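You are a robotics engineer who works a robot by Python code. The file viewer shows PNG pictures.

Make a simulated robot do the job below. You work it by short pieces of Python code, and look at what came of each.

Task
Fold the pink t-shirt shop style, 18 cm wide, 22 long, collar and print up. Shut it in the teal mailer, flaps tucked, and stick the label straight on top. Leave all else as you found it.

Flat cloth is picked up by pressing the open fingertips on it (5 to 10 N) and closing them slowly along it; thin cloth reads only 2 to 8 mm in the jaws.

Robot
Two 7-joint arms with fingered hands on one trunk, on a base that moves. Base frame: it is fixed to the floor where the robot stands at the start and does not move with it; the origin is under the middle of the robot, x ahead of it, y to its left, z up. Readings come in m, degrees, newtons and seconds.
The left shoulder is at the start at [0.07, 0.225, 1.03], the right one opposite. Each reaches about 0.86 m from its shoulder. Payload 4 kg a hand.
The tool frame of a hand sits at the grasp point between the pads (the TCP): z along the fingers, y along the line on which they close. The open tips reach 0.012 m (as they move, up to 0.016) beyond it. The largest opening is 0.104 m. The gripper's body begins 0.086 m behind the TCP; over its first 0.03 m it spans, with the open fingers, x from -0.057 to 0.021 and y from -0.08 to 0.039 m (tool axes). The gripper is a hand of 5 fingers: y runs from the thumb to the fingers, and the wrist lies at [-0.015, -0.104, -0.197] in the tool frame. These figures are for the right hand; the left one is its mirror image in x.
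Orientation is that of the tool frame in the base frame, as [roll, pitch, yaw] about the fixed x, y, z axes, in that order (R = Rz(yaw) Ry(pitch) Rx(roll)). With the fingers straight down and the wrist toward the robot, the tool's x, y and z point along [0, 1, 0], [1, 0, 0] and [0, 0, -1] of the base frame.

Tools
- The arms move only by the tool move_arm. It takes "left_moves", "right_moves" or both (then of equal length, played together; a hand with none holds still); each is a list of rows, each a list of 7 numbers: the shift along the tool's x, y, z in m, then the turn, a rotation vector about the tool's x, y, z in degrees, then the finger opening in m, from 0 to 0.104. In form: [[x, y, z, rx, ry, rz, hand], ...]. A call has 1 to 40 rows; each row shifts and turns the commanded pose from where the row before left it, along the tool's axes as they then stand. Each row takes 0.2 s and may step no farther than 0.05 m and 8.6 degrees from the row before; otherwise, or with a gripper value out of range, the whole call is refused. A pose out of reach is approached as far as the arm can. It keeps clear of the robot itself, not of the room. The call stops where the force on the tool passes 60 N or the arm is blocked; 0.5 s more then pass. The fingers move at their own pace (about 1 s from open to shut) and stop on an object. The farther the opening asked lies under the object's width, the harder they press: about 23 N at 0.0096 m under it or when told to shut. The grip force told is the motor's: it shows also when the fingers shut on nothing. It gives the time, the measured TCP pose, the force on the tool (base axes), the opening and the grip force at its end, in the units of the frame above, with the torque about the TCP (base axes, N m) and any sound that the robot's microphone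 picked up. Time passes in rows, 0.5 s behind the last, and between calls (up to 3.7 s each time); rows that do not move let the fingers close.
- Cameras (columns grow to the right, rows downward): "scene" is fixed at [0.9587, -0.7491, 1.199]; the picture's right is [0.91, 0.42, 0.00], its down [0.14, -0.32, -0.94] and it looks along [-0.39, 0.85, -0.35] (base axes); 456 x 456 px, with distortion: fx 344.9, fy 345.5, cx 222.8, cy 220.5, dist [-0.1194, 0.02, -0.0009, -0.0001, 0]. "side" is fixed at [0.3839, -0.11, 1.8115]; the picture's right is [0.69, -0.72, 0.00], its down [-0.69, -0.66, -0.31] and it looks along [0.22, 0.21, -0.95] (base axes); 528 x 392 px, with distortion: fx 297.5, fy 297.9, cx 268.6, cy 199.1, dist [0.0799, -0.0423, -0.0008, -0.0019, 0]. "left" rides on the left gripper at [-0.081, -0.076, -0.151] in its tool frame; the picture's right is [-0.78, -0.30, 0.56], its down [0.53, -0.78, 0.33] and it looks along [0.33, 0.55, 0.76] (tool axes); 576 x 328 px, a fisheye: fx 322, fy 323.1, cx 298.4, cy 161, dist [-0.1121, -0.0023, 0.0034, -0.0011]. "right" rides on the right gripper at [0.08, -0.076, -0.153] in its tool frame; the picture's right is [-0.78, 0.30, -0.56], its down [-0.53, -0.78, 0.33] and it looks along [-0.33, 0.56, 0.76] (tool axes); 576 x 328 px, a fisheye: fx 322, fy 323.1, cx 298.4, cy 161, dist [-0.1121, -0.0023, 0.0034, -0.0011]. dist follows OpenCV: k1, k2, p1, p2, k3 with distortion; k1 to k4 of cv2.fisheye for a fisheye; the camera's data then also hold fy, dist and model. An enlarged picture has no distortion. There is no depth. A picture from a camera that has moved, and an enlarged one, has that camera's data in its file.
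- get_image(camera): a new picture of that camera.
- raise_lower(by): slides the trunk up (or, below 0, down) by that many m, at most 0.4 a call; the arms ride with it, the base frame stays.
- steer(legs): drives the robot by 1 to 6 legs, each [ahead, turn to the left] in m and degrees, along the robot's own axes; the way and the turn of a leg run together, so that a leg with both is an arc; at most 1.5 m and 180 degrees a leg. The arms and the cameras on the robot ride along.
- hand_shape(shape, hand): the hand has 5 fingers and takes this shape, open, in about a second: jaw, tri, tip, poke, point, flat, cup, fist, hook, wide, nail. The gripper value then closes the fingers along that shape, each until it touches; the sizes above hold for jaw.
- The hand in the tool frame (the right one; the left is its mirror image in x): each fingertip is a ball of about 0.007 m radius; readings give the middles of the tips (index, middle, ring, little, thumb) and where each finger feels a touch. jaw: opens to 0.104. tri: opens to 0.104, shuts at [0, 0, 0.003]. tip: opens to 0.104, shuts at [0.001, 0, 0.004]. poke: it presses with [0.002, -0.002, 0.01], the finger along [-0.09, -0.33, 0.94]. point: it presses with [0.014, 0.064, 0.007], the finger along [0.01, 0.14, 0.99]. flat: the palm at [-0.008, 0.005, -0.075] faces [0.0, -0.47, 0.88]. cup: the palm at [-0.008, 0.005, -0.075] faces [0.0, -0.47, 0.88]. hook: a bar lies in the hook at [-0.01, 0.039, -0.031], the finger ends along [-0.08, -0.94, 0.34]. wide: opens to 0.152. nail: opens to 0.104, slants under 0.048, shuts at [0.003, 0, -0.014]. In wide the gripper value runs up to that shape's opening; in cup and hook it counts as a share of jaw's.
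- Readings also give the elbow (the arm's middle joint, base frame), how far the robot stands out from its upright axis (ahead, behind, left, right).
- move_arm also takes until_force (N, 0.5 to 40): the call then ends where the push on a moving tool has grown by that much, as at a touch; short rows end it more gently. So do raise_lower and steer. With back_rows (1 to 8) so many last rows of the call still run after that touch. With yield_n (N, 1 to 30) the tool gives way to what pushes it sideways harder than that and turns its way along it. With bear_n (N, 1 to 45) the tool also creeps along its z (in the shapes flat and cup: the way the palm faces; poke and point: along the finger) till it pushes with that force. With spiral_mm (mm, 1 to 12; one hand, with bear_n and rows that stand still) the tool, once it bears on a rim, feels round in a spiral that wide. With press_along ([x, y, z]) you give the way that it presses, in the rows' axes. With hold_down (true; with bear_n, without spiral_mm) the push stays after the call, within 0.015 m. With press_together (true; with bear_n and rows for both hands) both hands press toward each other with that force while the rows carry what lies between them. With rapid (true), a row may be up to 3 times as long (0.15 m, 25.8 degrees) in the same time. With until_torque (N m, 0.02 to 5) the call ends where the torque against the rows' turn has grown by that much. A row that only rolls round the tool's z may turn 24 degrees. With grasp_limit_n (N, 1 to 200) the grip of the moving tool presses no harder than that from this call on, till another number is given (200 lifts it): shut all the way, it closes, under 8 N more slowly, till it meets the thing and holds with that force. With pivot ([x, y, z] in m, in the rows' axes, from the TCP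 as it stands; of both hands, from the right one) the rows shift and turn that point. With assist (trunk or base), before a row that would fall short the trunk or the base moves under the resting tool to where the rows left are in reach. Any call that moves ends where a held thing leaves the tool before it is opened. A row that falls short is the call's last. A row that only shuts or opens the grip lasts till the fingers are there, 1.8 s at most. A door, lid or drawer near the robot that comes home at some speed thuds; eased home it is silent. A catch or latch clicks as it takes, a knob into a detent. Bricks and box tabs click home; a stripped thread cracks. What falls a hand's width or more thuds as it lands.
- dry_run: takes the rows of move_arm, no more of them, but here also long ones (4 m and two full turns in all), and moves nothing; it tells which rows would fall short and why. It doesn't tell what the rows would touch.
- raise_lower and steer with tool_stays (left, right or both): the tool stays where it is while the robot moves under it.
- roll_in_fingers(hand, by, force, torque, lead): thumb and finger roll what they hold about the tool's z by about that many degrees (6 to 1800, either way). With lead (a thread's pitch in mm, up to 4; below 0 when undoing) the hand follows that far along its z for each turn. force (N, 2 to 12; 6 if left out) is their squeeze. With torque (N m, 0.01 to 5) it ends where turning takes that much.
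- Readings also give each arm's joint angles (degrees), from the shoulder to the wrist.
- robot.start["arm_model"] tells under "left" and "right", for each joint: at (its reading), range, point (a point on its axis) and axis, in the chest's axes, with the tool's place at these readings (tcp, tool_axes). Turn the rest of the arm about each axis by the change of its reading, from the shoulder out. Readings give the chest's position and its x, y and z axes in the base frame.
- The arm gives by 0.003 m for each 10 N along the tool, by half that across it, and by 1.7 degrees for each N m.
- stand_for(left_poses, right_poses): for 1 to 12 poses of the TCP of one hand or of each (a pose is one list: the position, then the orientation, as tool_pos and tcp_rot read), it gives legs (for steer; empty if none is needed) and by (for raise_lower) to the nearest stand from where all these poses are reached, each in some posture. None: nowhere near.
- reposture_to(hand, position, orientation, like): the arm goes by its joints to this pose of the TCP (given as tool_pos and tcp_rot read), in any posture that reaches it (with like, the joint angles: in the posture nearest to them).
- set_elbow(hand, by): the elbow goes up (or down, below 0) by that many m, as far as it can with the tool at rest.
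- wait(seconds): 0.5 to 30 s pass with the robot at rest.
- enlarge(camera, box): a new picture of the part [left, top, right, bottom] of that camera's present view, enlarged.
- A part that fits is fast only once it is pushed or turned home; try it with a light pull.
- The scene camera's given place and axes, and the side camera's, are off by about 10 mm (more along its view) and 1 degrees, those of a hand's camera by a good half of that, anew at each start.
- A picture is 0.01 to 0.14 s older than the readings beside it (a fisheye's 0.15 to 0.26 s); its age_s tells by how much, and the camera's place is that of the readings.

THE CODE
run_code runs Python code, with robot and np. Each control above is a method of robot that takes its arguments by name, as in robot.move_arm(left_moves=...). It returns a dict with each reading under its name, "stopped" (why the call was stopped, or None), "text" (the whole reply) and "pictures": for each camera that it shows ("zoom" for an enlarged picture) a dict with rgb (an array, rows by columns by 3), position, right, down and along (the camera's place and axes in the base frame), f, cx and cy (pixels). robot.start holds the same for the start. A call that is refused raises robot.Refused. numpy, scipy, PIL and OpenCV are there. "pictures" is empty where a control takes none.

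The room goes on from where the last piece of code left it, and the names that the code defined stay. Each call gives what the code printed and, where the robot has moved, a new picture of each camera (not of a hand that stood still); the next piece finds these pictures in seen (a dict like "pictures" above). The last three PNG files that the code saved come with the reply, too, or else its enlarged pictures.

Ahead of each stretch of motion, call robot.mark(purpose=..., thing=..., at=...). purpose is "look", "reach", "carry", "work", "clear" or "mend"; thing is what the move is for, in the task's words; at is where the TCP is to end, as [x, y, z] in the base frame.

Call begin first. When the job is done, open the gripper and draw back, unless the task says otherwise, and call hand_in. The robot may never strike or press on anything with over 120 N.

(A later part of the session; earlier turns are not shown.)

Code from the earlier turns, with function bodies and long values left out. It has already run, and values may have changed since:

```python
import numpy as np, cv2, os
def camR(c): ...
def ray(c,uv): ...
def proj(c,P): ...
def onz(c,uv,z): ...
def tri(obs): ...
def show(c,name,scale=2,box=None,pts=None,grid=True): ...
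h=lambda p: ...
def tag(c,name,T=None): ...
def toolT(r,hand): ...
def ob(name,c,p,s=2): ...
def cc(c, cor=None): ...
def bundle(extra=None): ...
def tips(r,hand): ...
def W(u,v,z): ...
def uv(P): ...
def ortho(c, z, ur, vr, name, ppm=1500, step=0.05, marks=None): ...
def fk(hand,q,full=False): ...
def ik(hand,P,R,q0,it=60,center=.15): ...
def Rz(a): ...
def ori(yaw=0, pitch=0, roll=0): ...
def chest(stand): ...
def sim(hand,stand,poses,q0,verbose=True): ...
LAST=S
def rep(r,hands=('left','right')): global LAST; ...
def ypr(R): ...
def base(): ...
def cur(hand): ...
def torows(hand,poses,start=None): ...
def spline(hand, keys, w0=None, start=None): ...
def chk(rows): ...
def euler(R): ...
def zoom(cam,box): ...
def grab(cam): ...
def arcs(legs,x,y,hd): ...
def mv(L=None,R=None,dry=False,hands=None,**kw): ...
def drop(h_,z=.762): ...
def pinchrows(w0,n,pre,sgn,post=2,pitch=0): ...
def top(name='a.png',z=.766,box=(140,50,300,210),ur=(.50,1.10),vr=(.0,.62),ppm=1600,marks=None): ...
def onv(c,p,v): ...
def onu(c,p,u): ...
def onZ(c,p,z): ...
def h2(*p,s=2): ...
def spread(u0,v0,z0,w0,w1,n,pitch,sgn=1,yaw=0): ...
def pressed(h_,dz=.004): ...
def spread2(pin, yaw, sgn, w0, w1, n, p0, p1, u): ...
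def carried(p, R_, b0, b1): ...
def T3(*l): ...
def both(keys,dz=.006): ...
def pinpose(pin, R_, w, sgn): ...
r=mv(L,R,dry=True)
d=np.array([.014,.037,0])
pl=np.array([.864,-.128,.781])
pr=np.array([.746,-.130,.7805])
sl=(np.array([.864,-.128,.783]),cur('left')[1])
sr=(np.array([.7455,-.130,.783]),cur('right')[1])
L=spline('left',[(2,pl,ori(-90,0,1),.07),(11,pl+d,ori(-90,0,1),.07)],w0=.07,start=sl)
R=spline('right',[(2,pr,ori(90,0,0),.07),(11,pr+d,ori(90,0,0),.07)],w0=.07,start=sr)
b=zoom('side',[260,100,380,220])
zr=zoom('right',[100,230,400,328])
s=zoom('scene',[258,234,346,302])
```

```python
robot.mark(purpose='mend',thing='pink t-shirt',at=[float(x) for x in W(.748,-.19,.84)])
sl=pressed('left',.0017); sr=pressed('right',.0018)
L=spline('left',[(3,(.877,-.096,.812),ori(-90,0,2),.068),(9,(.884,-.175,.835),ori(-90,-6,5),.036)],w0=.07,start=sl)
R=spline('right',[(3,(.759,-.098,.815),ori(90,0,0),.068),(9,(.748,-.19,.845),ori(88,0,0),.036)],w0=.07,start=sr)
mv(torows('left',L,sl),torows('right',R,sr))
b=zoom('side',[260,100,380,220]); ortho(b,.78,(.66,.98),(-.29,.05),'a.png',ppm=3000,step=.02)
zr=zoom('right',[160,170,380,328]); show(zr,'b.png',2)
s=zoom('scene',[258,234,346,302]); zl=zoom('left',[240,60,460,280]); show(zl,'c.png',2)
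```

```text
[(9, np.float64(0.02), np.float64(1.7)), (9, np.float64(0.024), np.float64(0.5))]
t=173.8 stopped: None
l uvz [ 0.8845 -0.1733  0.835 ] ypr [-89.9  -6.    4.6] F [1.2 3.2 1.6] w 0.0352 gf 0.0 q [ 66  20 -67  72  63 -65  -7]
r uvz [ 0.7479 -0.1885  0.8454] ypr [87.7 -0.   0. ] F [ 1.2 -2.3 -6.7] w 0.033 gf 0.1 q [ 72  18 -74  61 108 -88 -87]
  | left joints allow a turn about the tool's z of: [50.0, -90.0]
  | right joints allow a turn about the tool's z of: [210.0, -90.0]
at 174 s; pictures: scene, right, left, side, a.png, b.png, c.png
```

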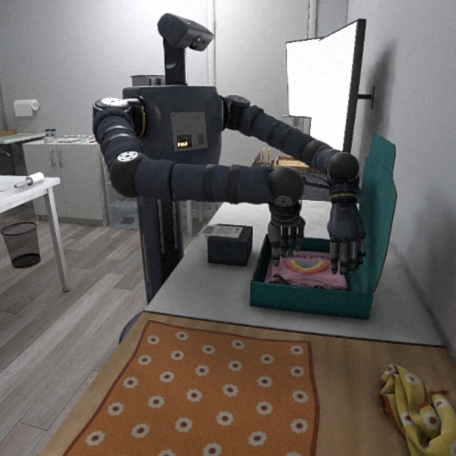

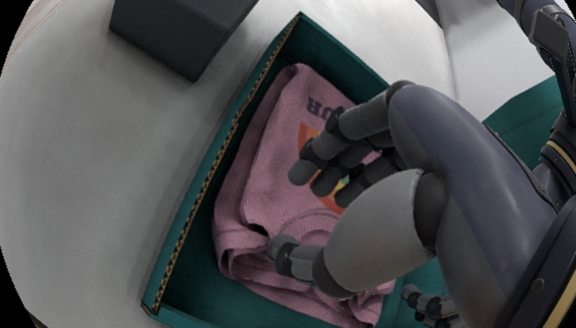

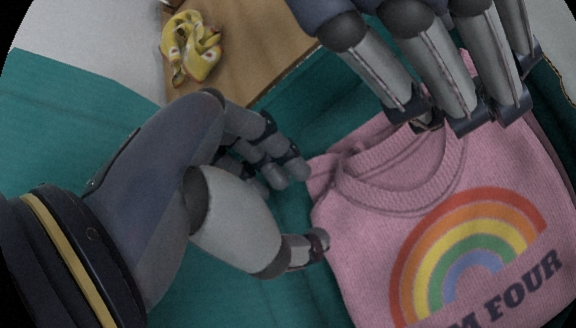

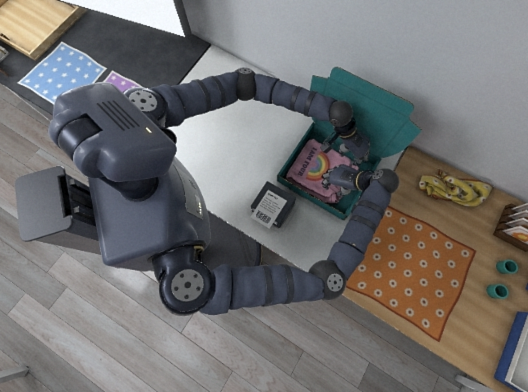

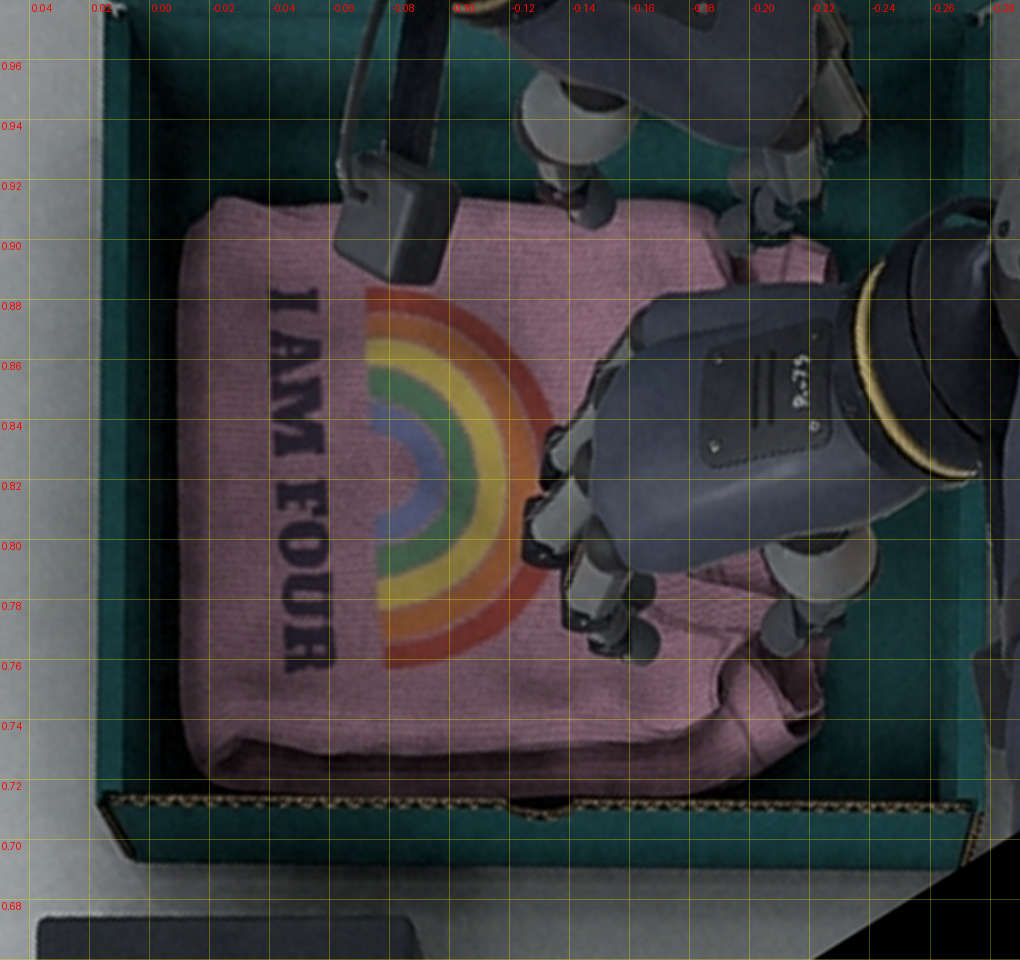

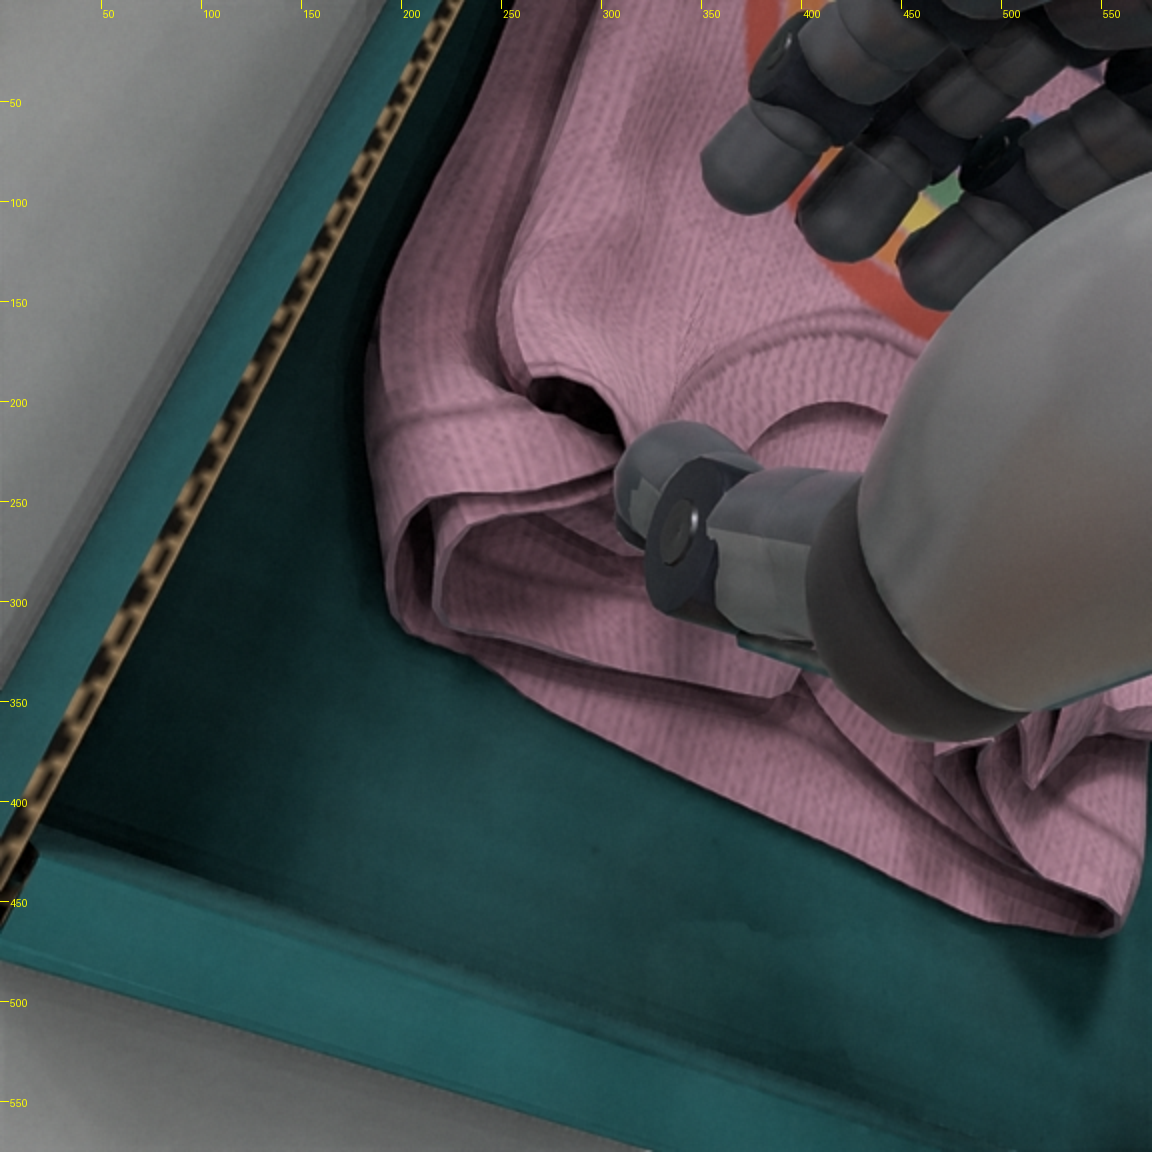

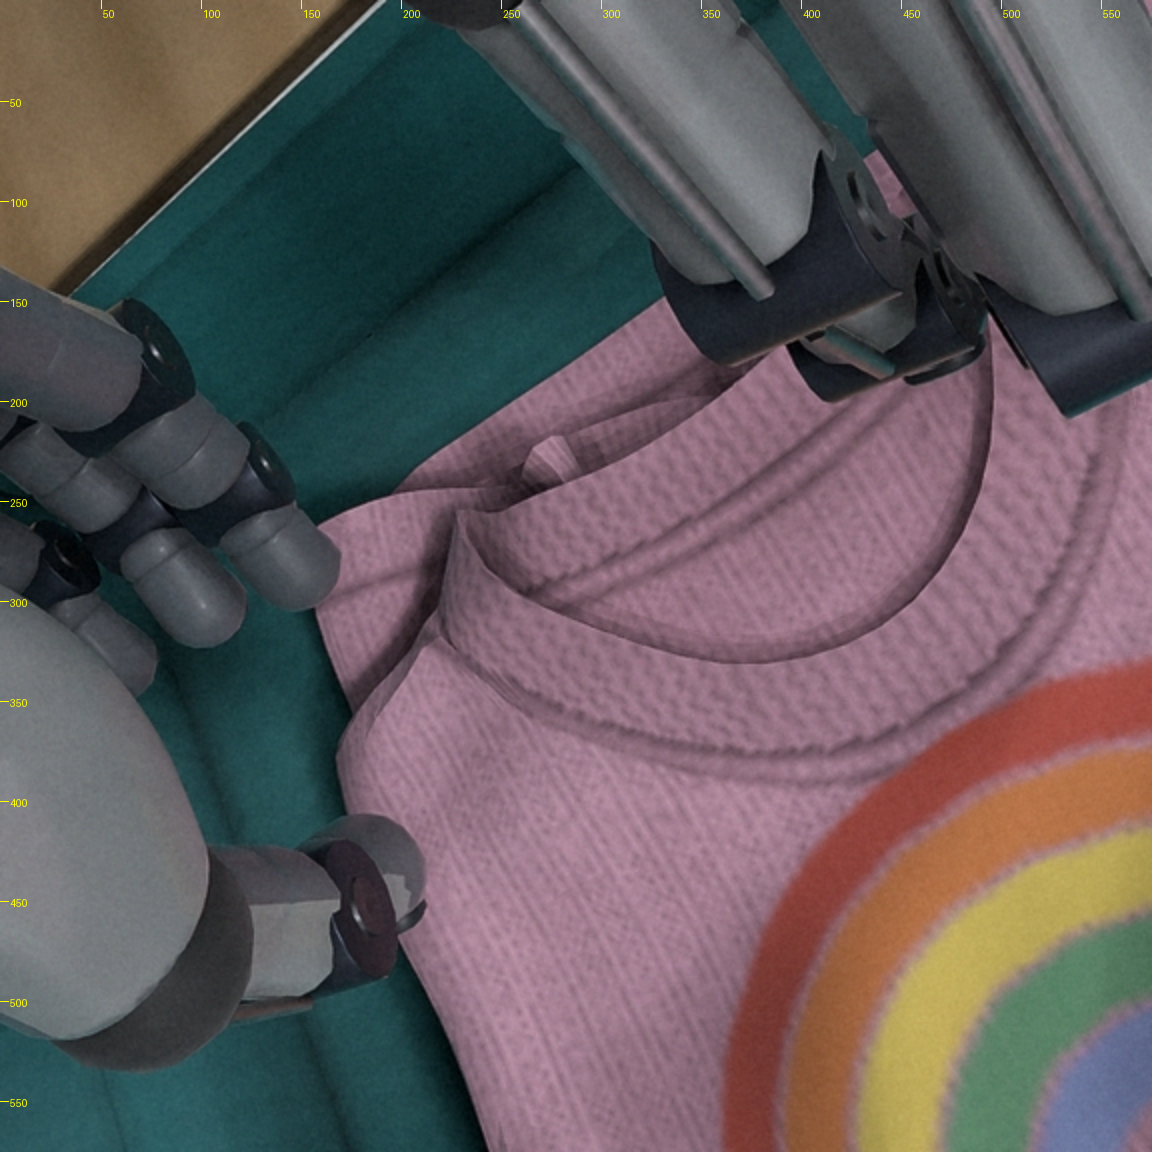

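```python
show(s,'a.png',2)
ortho(zr,.785,(.70,.93),(-.26,-.12),'b.png',ppm=4000,step=.02)
ortho(zl,.785,(.76,.94),(-.26,-.08),'c.png',ppm=4000,step=.02)
```

```text
at 174 s; pictures: a.png, b.png, c.png
```

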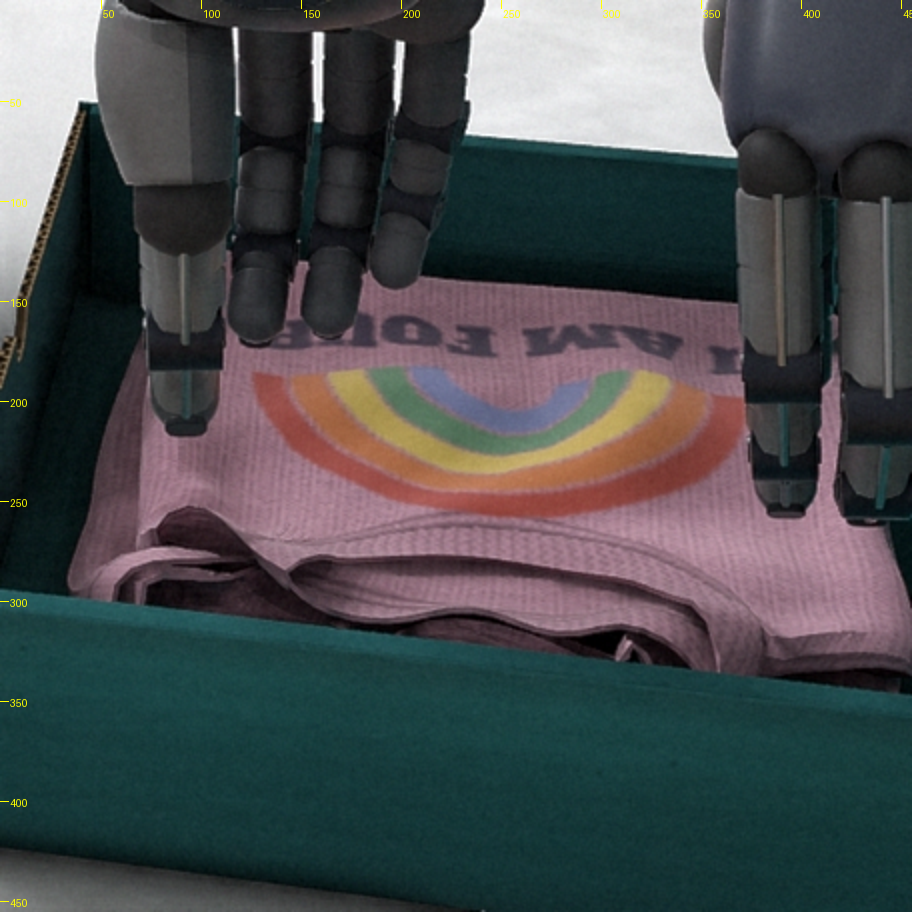

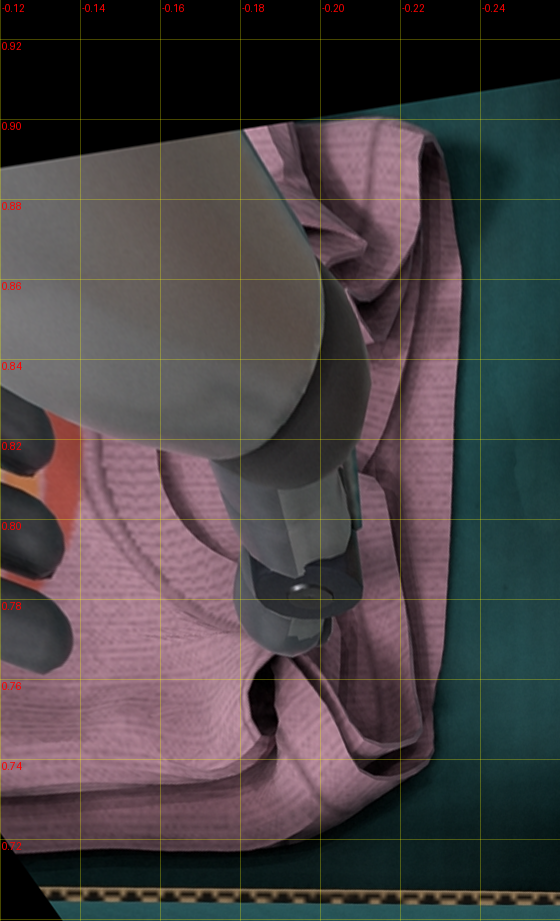

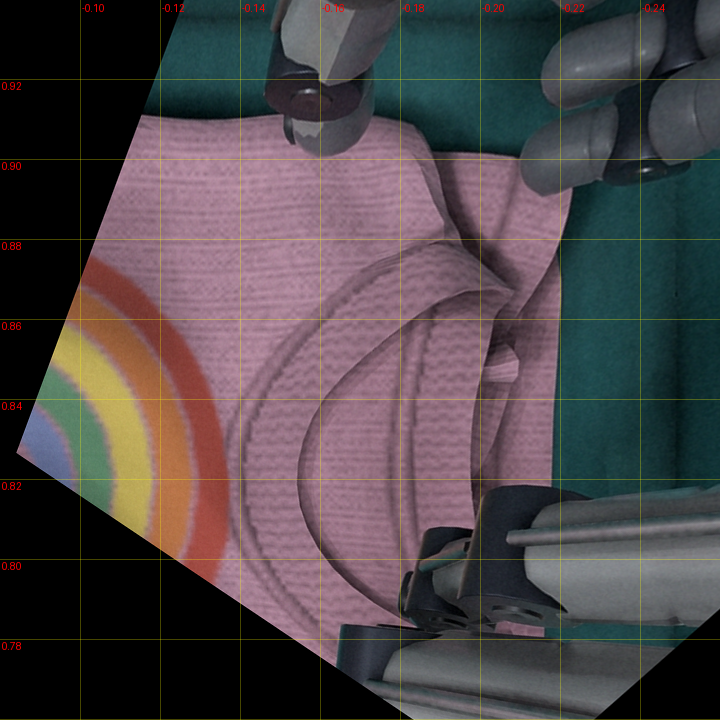

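```python
print('near sh top',T3((zr,(572,377),2),(s,(197,506),2)))
print('near sh corner',T3((zr,(530,380),2),(s,(160,520),2)))
print('near loop top',T3((zr,(440,495),2),(s,(125,577),2)))
print('near loop top2',T3((zr,(560,485),2),(s,(195,565),2)))
print('near edge',T3((zr,(372,350),2),(s,(68,580),2)))
print('far seam',T3((zl,(435,635),2),(s,(765,640),2)))
print('far corner',T3((zl,(337,760),2),(s,(897,632),2)))
print('far collar tip',T3((zl,(460,510),2),(zr,(1032,787),2)))
print('far hem curl',T3((zl,(552,437),2),(s,(627,636),2)))
print('hem far corner',onZ(zr,h2((1115,930))[0],.768), onZ(zr,h2((1120,915))[0],.778))
print(onZ(zl,h2((318,525))[0],.778),onZ(zl,h2((318,525))[0],.785))
```

```text
near sh top (array([ 0.7473, -0.1877,  0.8011]), array([0.001, 0.001]))
near sh corner (array([ 0.7403, -0.1912,  0.7991]), array([0.0005, 0.0005]))
near loop top (array([ 0.7348, -0.2115,  0.7949]), array([0.001, 0.001]))
near loop top2 (array([ 0.7509, -0.2032,  0.7959]), array([0.0019, 0.0019]))
near edge (array([ 0.72  , -0.1922,  0.7812]), array([0.001, 0.001]))
far seam (array([ 0.8795, -0.1913,  0.7851]), array([0.0016, 0.0016]))
far corner (array([ 0.908 , -0.1823,  0.7853]), array([0.0006, 0.0006]))
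far collar tip (array([ 0.8687, -0.2102,  0.7835]), array([0.0017, 0.0017]))
far hem curl (array([ 0.8457, -0.2064,  0.7901]), array([0.0008, 0.0008]))
hem far corner [[ 0.914 -0.226  0.768]] [[ 0.9039 -0.2247  0.778 ]]
[[ 0.8962 -0.227   0.778 ]] [[ 0.8928 -0.223   0.785 ]]
at 174 s; pictures: none, as the robot has not moved
```

```python
robot.mark(purpose='mend',thing='pink t-shirt',at=[float(x) for x in W(.745,-.196,.789)])
Rl=ori(-90,-7,5); Rr=ori(88,1,0)
pinL=(.886,-.158,.7855); pinR=(.745,-.205,.7855)
pl=pinpose(pinL,Rl,.033,1); pr=pinpose(pinR,Rr,.033,1)
L=spline('left',[(3,pl[0]+[0,0,.02],Rl,.033),(6,pl[0],Rl,.033)],w0=.036)
R=spline('right',[(3,pr[0]+[0,0,.022],Rr,.033),(6,pr[0],Rr,.033)],w0=.036)
for i in range(1,9):
    L.append(pinpose(pinL,Rl,.033*(1-i/8),1)); R.append(pinpose(pinR,Rr,.033*(1-i/8),1))
L+=[L[-1]]*2; R+=[R[-1]]*2
L+=[(L[-1][0]+np.array([-.001*i,-.003*i,.006*i]),Rl,0) for i in (1,2,3)]
R+=[(R[-1][0]+np.array([-.001*i,0,.006*i]),Rr,0) for i in (1,2,3)]
r=mv(L,R,dry=True)
if 'every row' in r['text']:
    mv(L,R,grasp_limit_n=15)
    b=zoom('side',[260,100,380,220]); ortho(b,.78,(.66,.98),(-.29,.05),'a.png',ppm=3000,step=.02)
    s=zoom('scene',[258,234,346,302]); show(s,'b.png',2)
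    zr=zoom('right',[160,130,400,328]); show(zr,'c.png',2)
```

```text
[(19, np.float64(0.012), np.float64(0.5)), (19, np.float64(0.013), np.float64(0.5))]
every row is in reach
left fingertips at the last pose, as now bent (base frame): [[0.899, -0.015, 0.799], [0.916, -0.014, 0.8], [0.932, -0.012, 0.805], [0.947, -0.012, 0.818], [0.896, 0.032, 0.806]]
right fingertips at the last pose, as now bent (base frame): [[0.757, -0.022, 0.802], [0.774, -0.018, 0.802], [0.79, -0.013, 0.805], [0.804, -0.009, 0.818], [0.771, -0.065, 0.804]]
[(19, np.float64(0.012), np.float64(0.5)), (19, np.float64(0.013), np.float64(0.5))]
t=178.5 stopped: None
l uvz [ 0.8829 -0.1746  0.8057] ypr [-90.4  -7.2   5.3] F [1.6 2.8 1.6] w 0.0058 gf 14.7 q [ 65  19 -69  69  62 -62  -8]
r uvz [ 0.7423 -0.1991  0.806 ] ypr [88.2  1.   0.3] F [ 0.4 -1.  -7.4] w 0.0077 gf 15.1 q [ 68  17 -74  56 106 -88 -92]
  | left joints allow a turn about the tool's z of: [50.0, -100.0]
  | right joints allow a turn about the tool's z of: [220.0, -80.0]
at 179 s; pictures: scene, right, left, side, a.png, b.png, c.png
```

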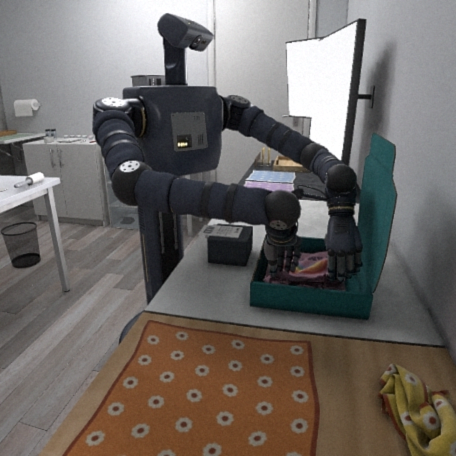

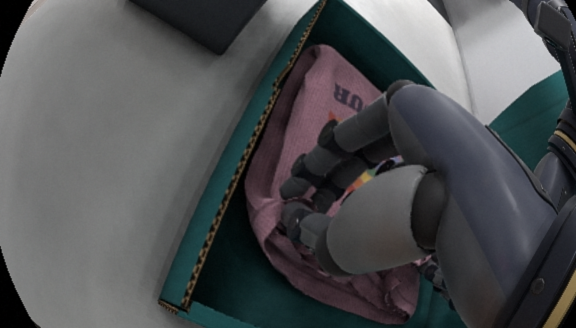

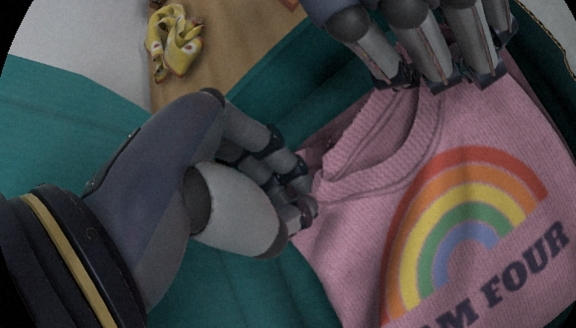

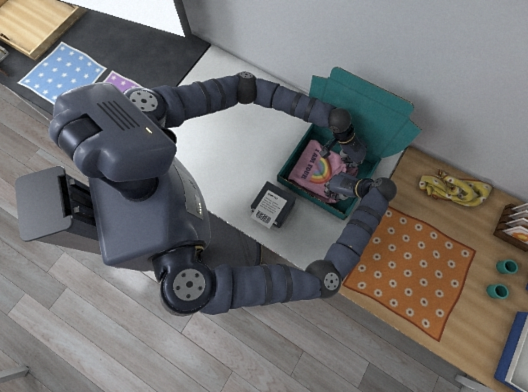

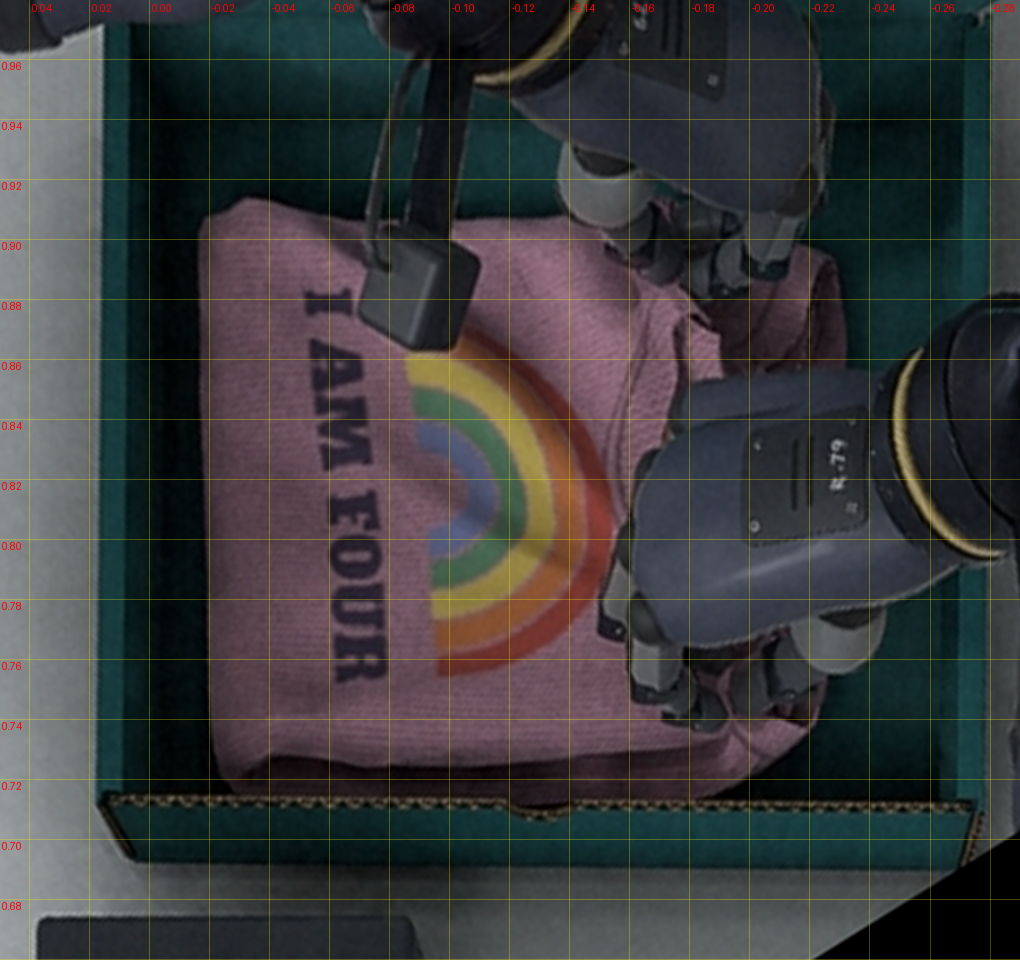

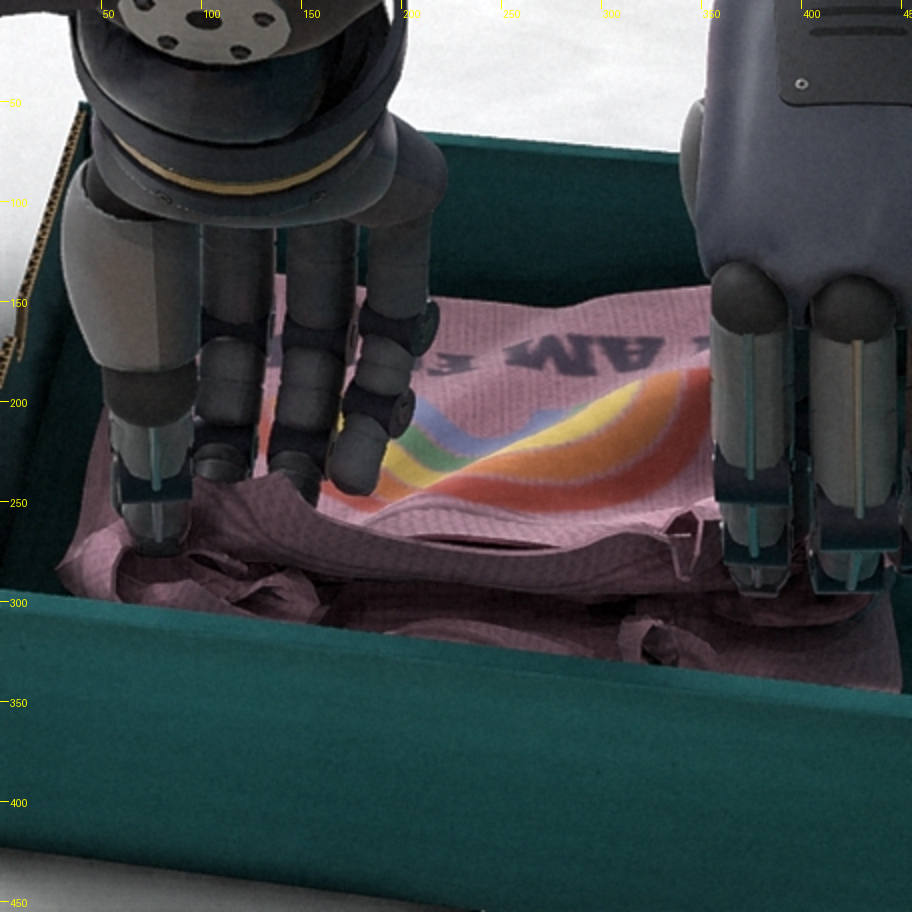

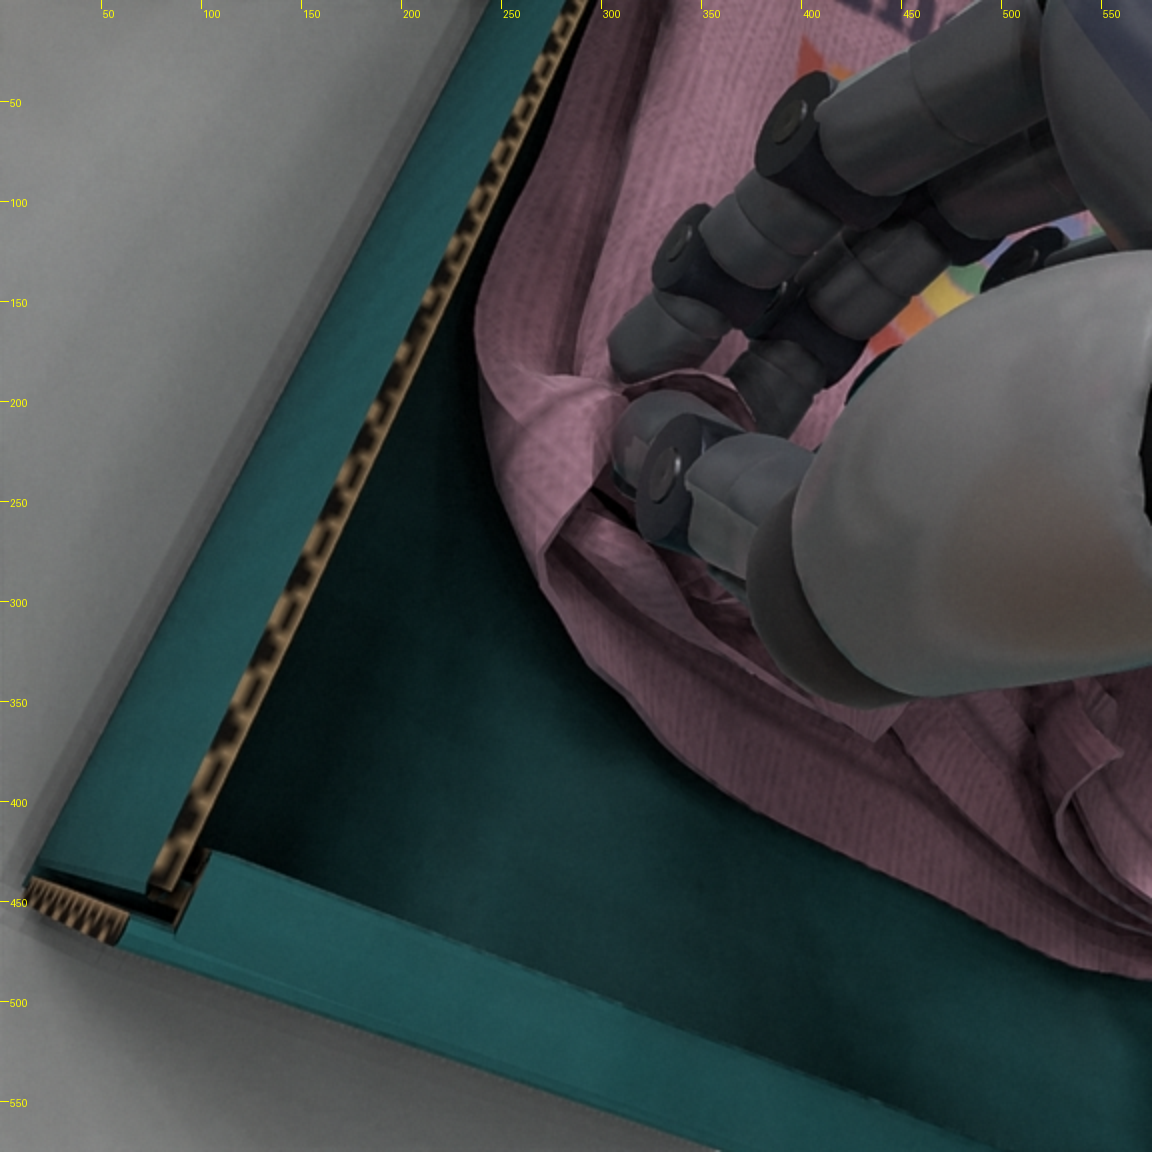

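```python
robot.mark(purpose='mend',thing='pink t-shirt',at=[float(x) for x in W(.741,-.218,.802)])
R=spline('right',[(3,(.742,-.202,.808),ori(88,-2,0),0),(8,(.741,-.218,.802),ori(88,-9,0),0)],w0=0)
L=spline('left',[(3,(.881,-.186,.811),ori(-90,-3,5),0),(8,(.879,-.207,.804),ori(-90,4,4),0)],w0=0)
mv(L,R)
b=zoom('side',[260,100,380,220]); ortho(b,.78,(.66,.98),(-.29,.05),'a.png',ppm=3000,step=.02)
zr=zoom('right',[160,130,400,328]); show(zr,'b.png',2)
zl=zoom('left',[180,80,420,328]); show(zl,'c.png',2)
```

```text
[(8, np.float64(0.005), np.float64(1.4)), (8, np.float64(0.005), np.float64(1.6))]
t=180.6 stopped: None
l uvz [ 0.8794 -0.2061  0.8049] ypr [-89.8   4.    4. ] F [0.3 4.1 4.1] w 0.0058 gf 15.0 q [ 61  19 -65  70  61 -51  -9]
r uvz [ 0.7409 -0.2178  0.8021] ypr [88.1 -9.2 -0.3] F [-0.3 -0.5 -6.1] w 0.0074 gf 14.7 q [ 71  19 -79  62 100 -84 -88]
  | left joints allow a turn about the tool's z of: [50.0, -90.0]
  | right joints allow a turn about the tool's z of: [220.0, -90.0]
at 181 s; pictures: scene, right, left, side, a.png, b.png, c.png
```

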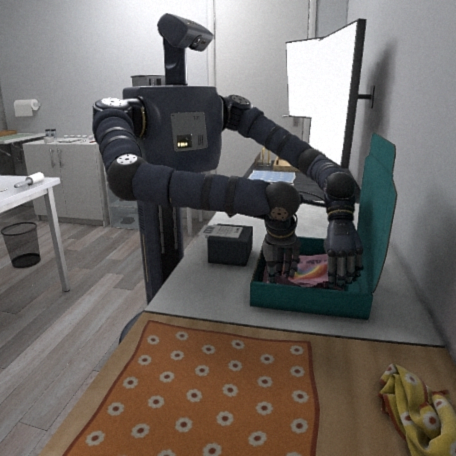

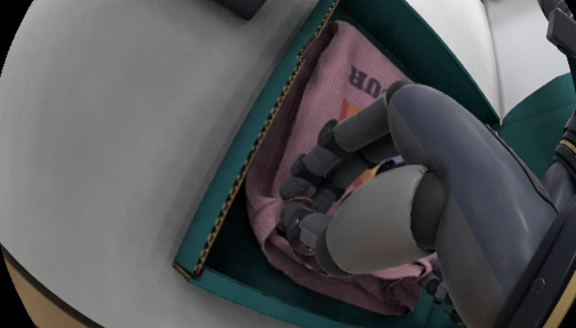

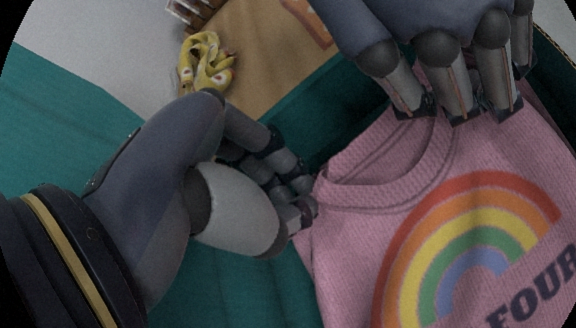

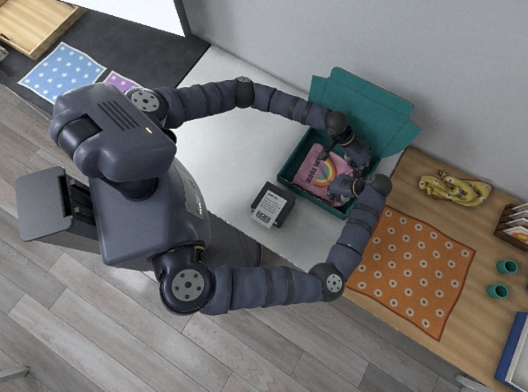

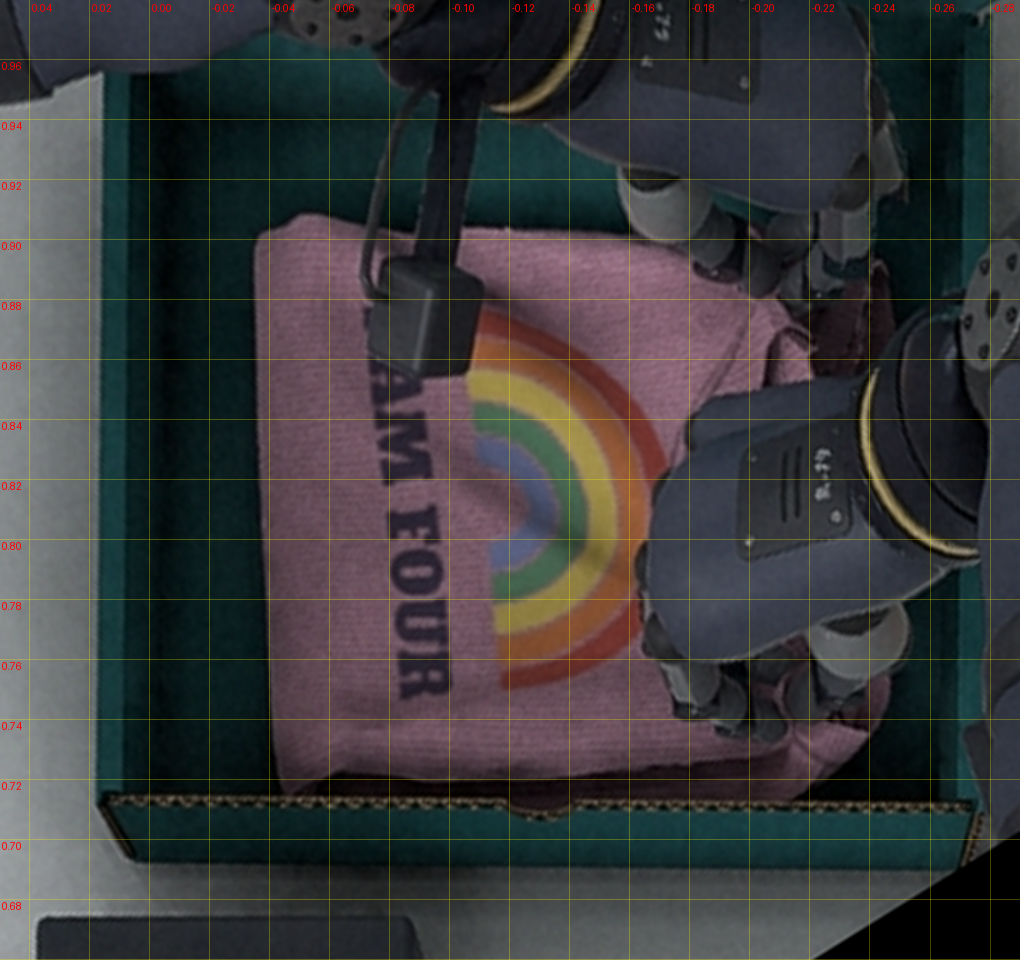

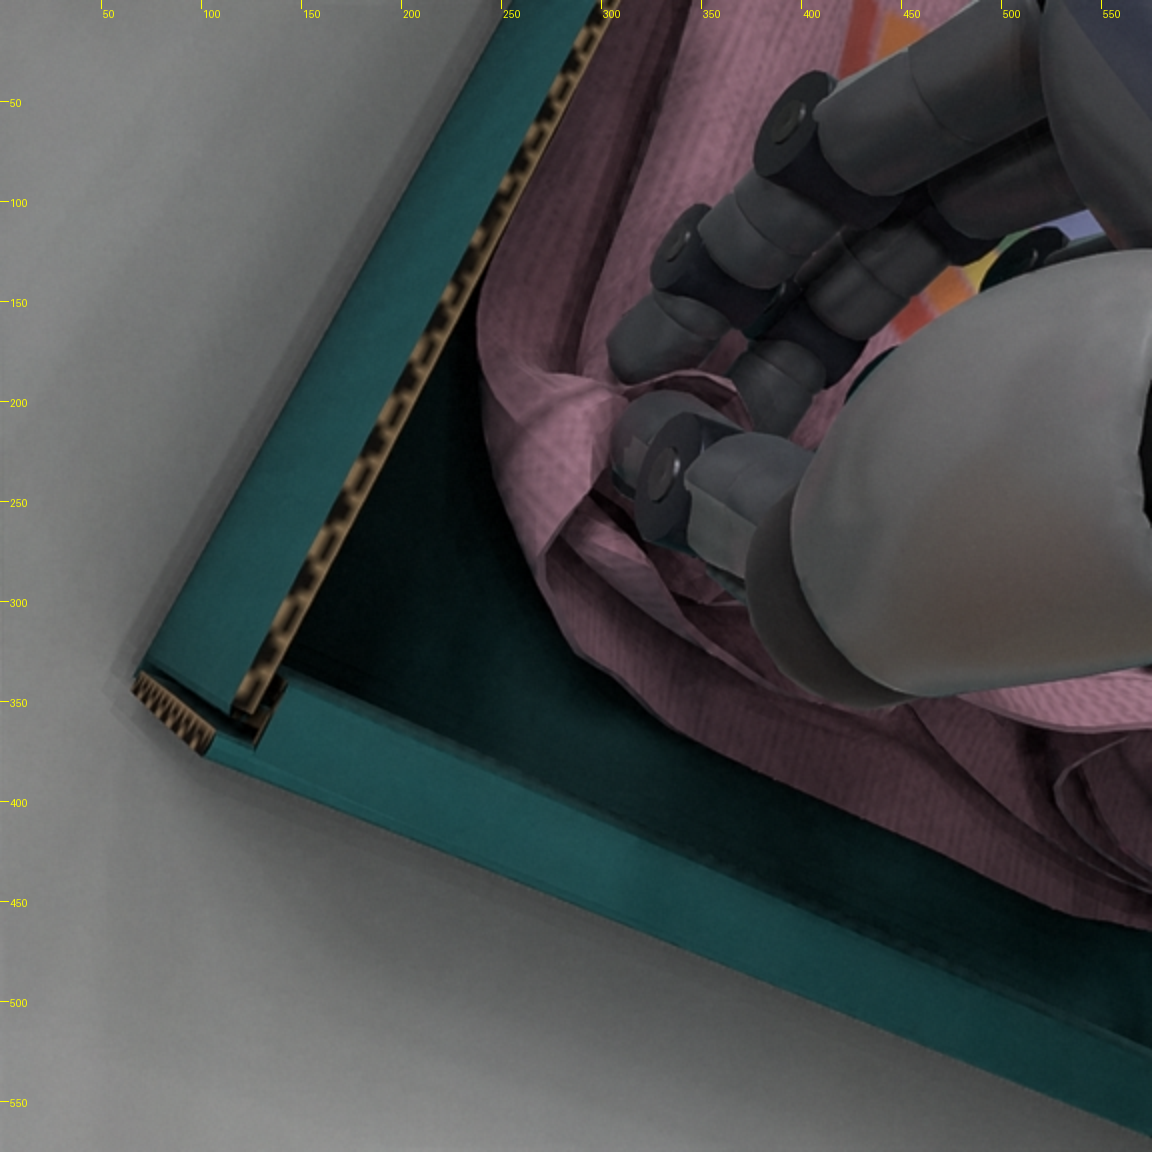

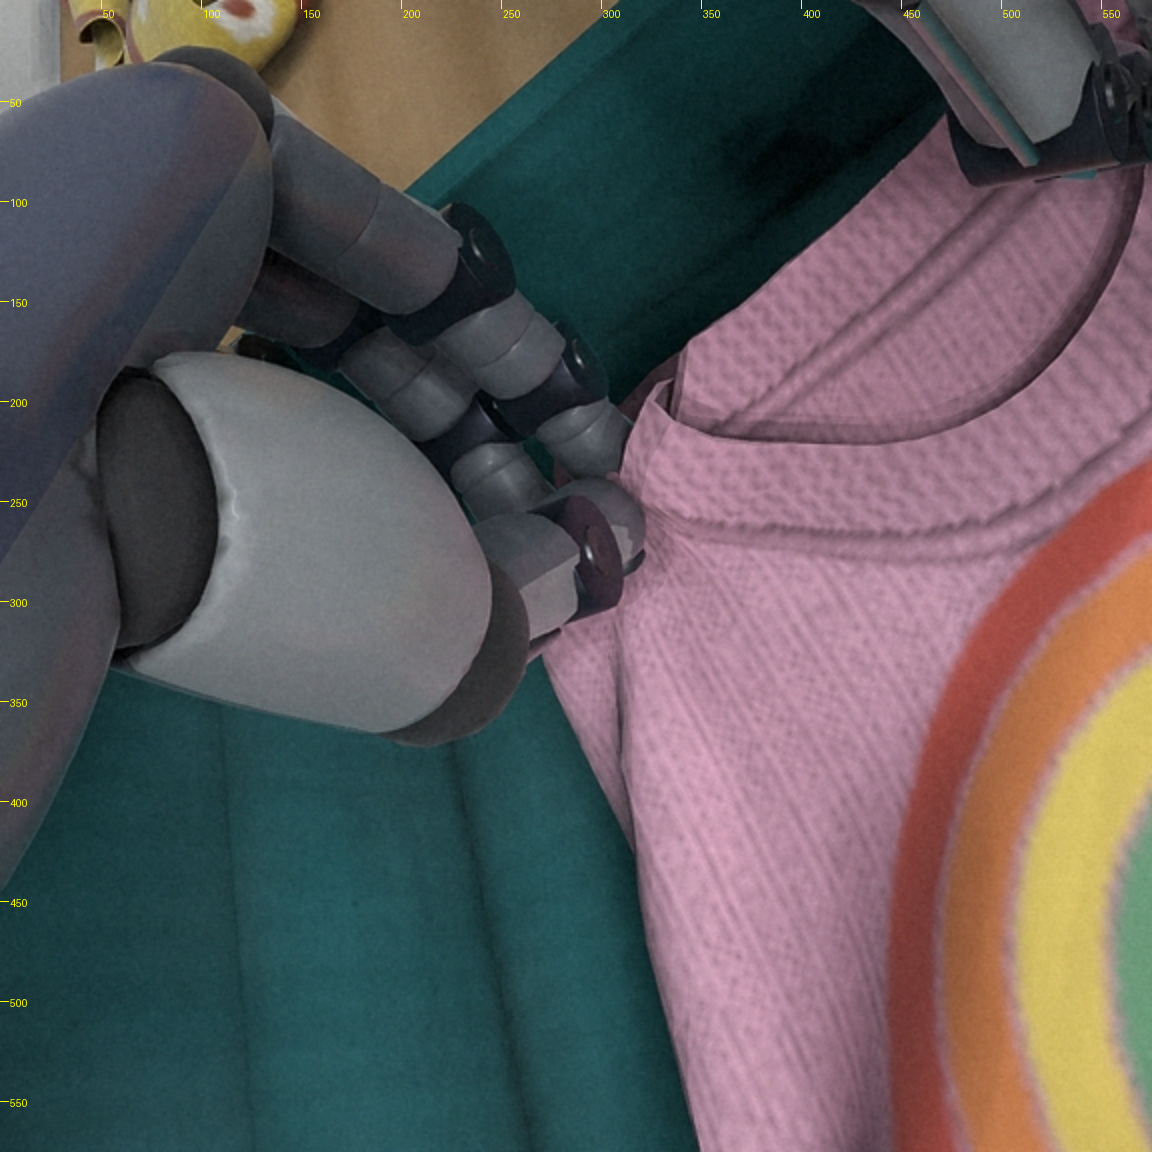

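```python
robot.mark(purpose='mend',thing='pink t-shirt',at=[float(x) for x in W(.742,-.14,.83)])
L=spline('left',[(3,(.881,-.210,.793),ori(-90,7,4),0),(5,(.881,-.205,.794),ori(-90,6,4),.022),(8,(.879,-.203,.832),ori(-90,3,3),.028),(12,(.856,-.135,.83),ori(-90,0,2),.066)],w0=0)
R=spline('right',[(3,(.739,-.218,.792),ori(88,-11,0),0),(5,(.739,-.213,.793),ori(88,-10,0),.022),(8,(.739,-.211,.833),ori(88,-6,0),.028),(12,(.742,-.14,.83),ori(90,0,0),.066)],w0=0)
r=mv(L,R,dry=True)
if 'every row' in r['text']:
    mv(L,R)
    b=zoom('side',[260,100,380,220]); ortho(b,.78,(.66,.98),(-.29,.05),'a.png',ppm=3000,step=.02)
    zr=zoom('right',[100,200,400,328]); show(zr,'b.png',2)
    s=zoom('scene',[258,234,346,302]); show(s,'c.png',2)
```

```text
[(12, np.float64(0.027), np.float64(1.6)), (12, np.float64(0.026), np.float64(1.7))]
every row is in reach
left fingertips at the last pose, as now bent (base frame): [[0.862, 0.03, 0.825], [0.877, 0.036, 0.828], [0.893, 0.042, 0.83], [0.909, 0.044, 0.843], [0.863, 0.043, 0.829]]
right fingertips at the last pose, as now bent (base frame): [[0.746, 0.023, 0.826], [0.764, 0.025, 0.827], [0.782, 0.024, 0.829], [0.796, 0.03, 0.842], [0.755, 0.01, 0.83]]
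[(12, np.float64(0.027), np.float64(1.6)), (12, np.float64(0.026), np.float64(1.7))]
t=184.3 stopped: None
l uvz [ 0.8562 -0.1351  0.8305] ypr [-90.    0.3   1.8] F [1.3 2.1 2.4] w 0.0662 gf 0.1 q [ 60  31 -65  88  63 -59  -1]
r uvz [ 0.7423 -0.1401  0.8297] ypr [90.  -0.   0.2] F [ 0.6 -1.  -5.9] w 0.0659 gf 0.1 q [ 70  17 -76  68 106 -84 -82]
  | left joints allow a turn about the tool's z of: [90.0, -100.0]
  | right joints allow a turn about the tool's z of: [210.0, -90.0]
at 184 s; pictures: scene, right, left, side, a.png, b.png, c.png
```

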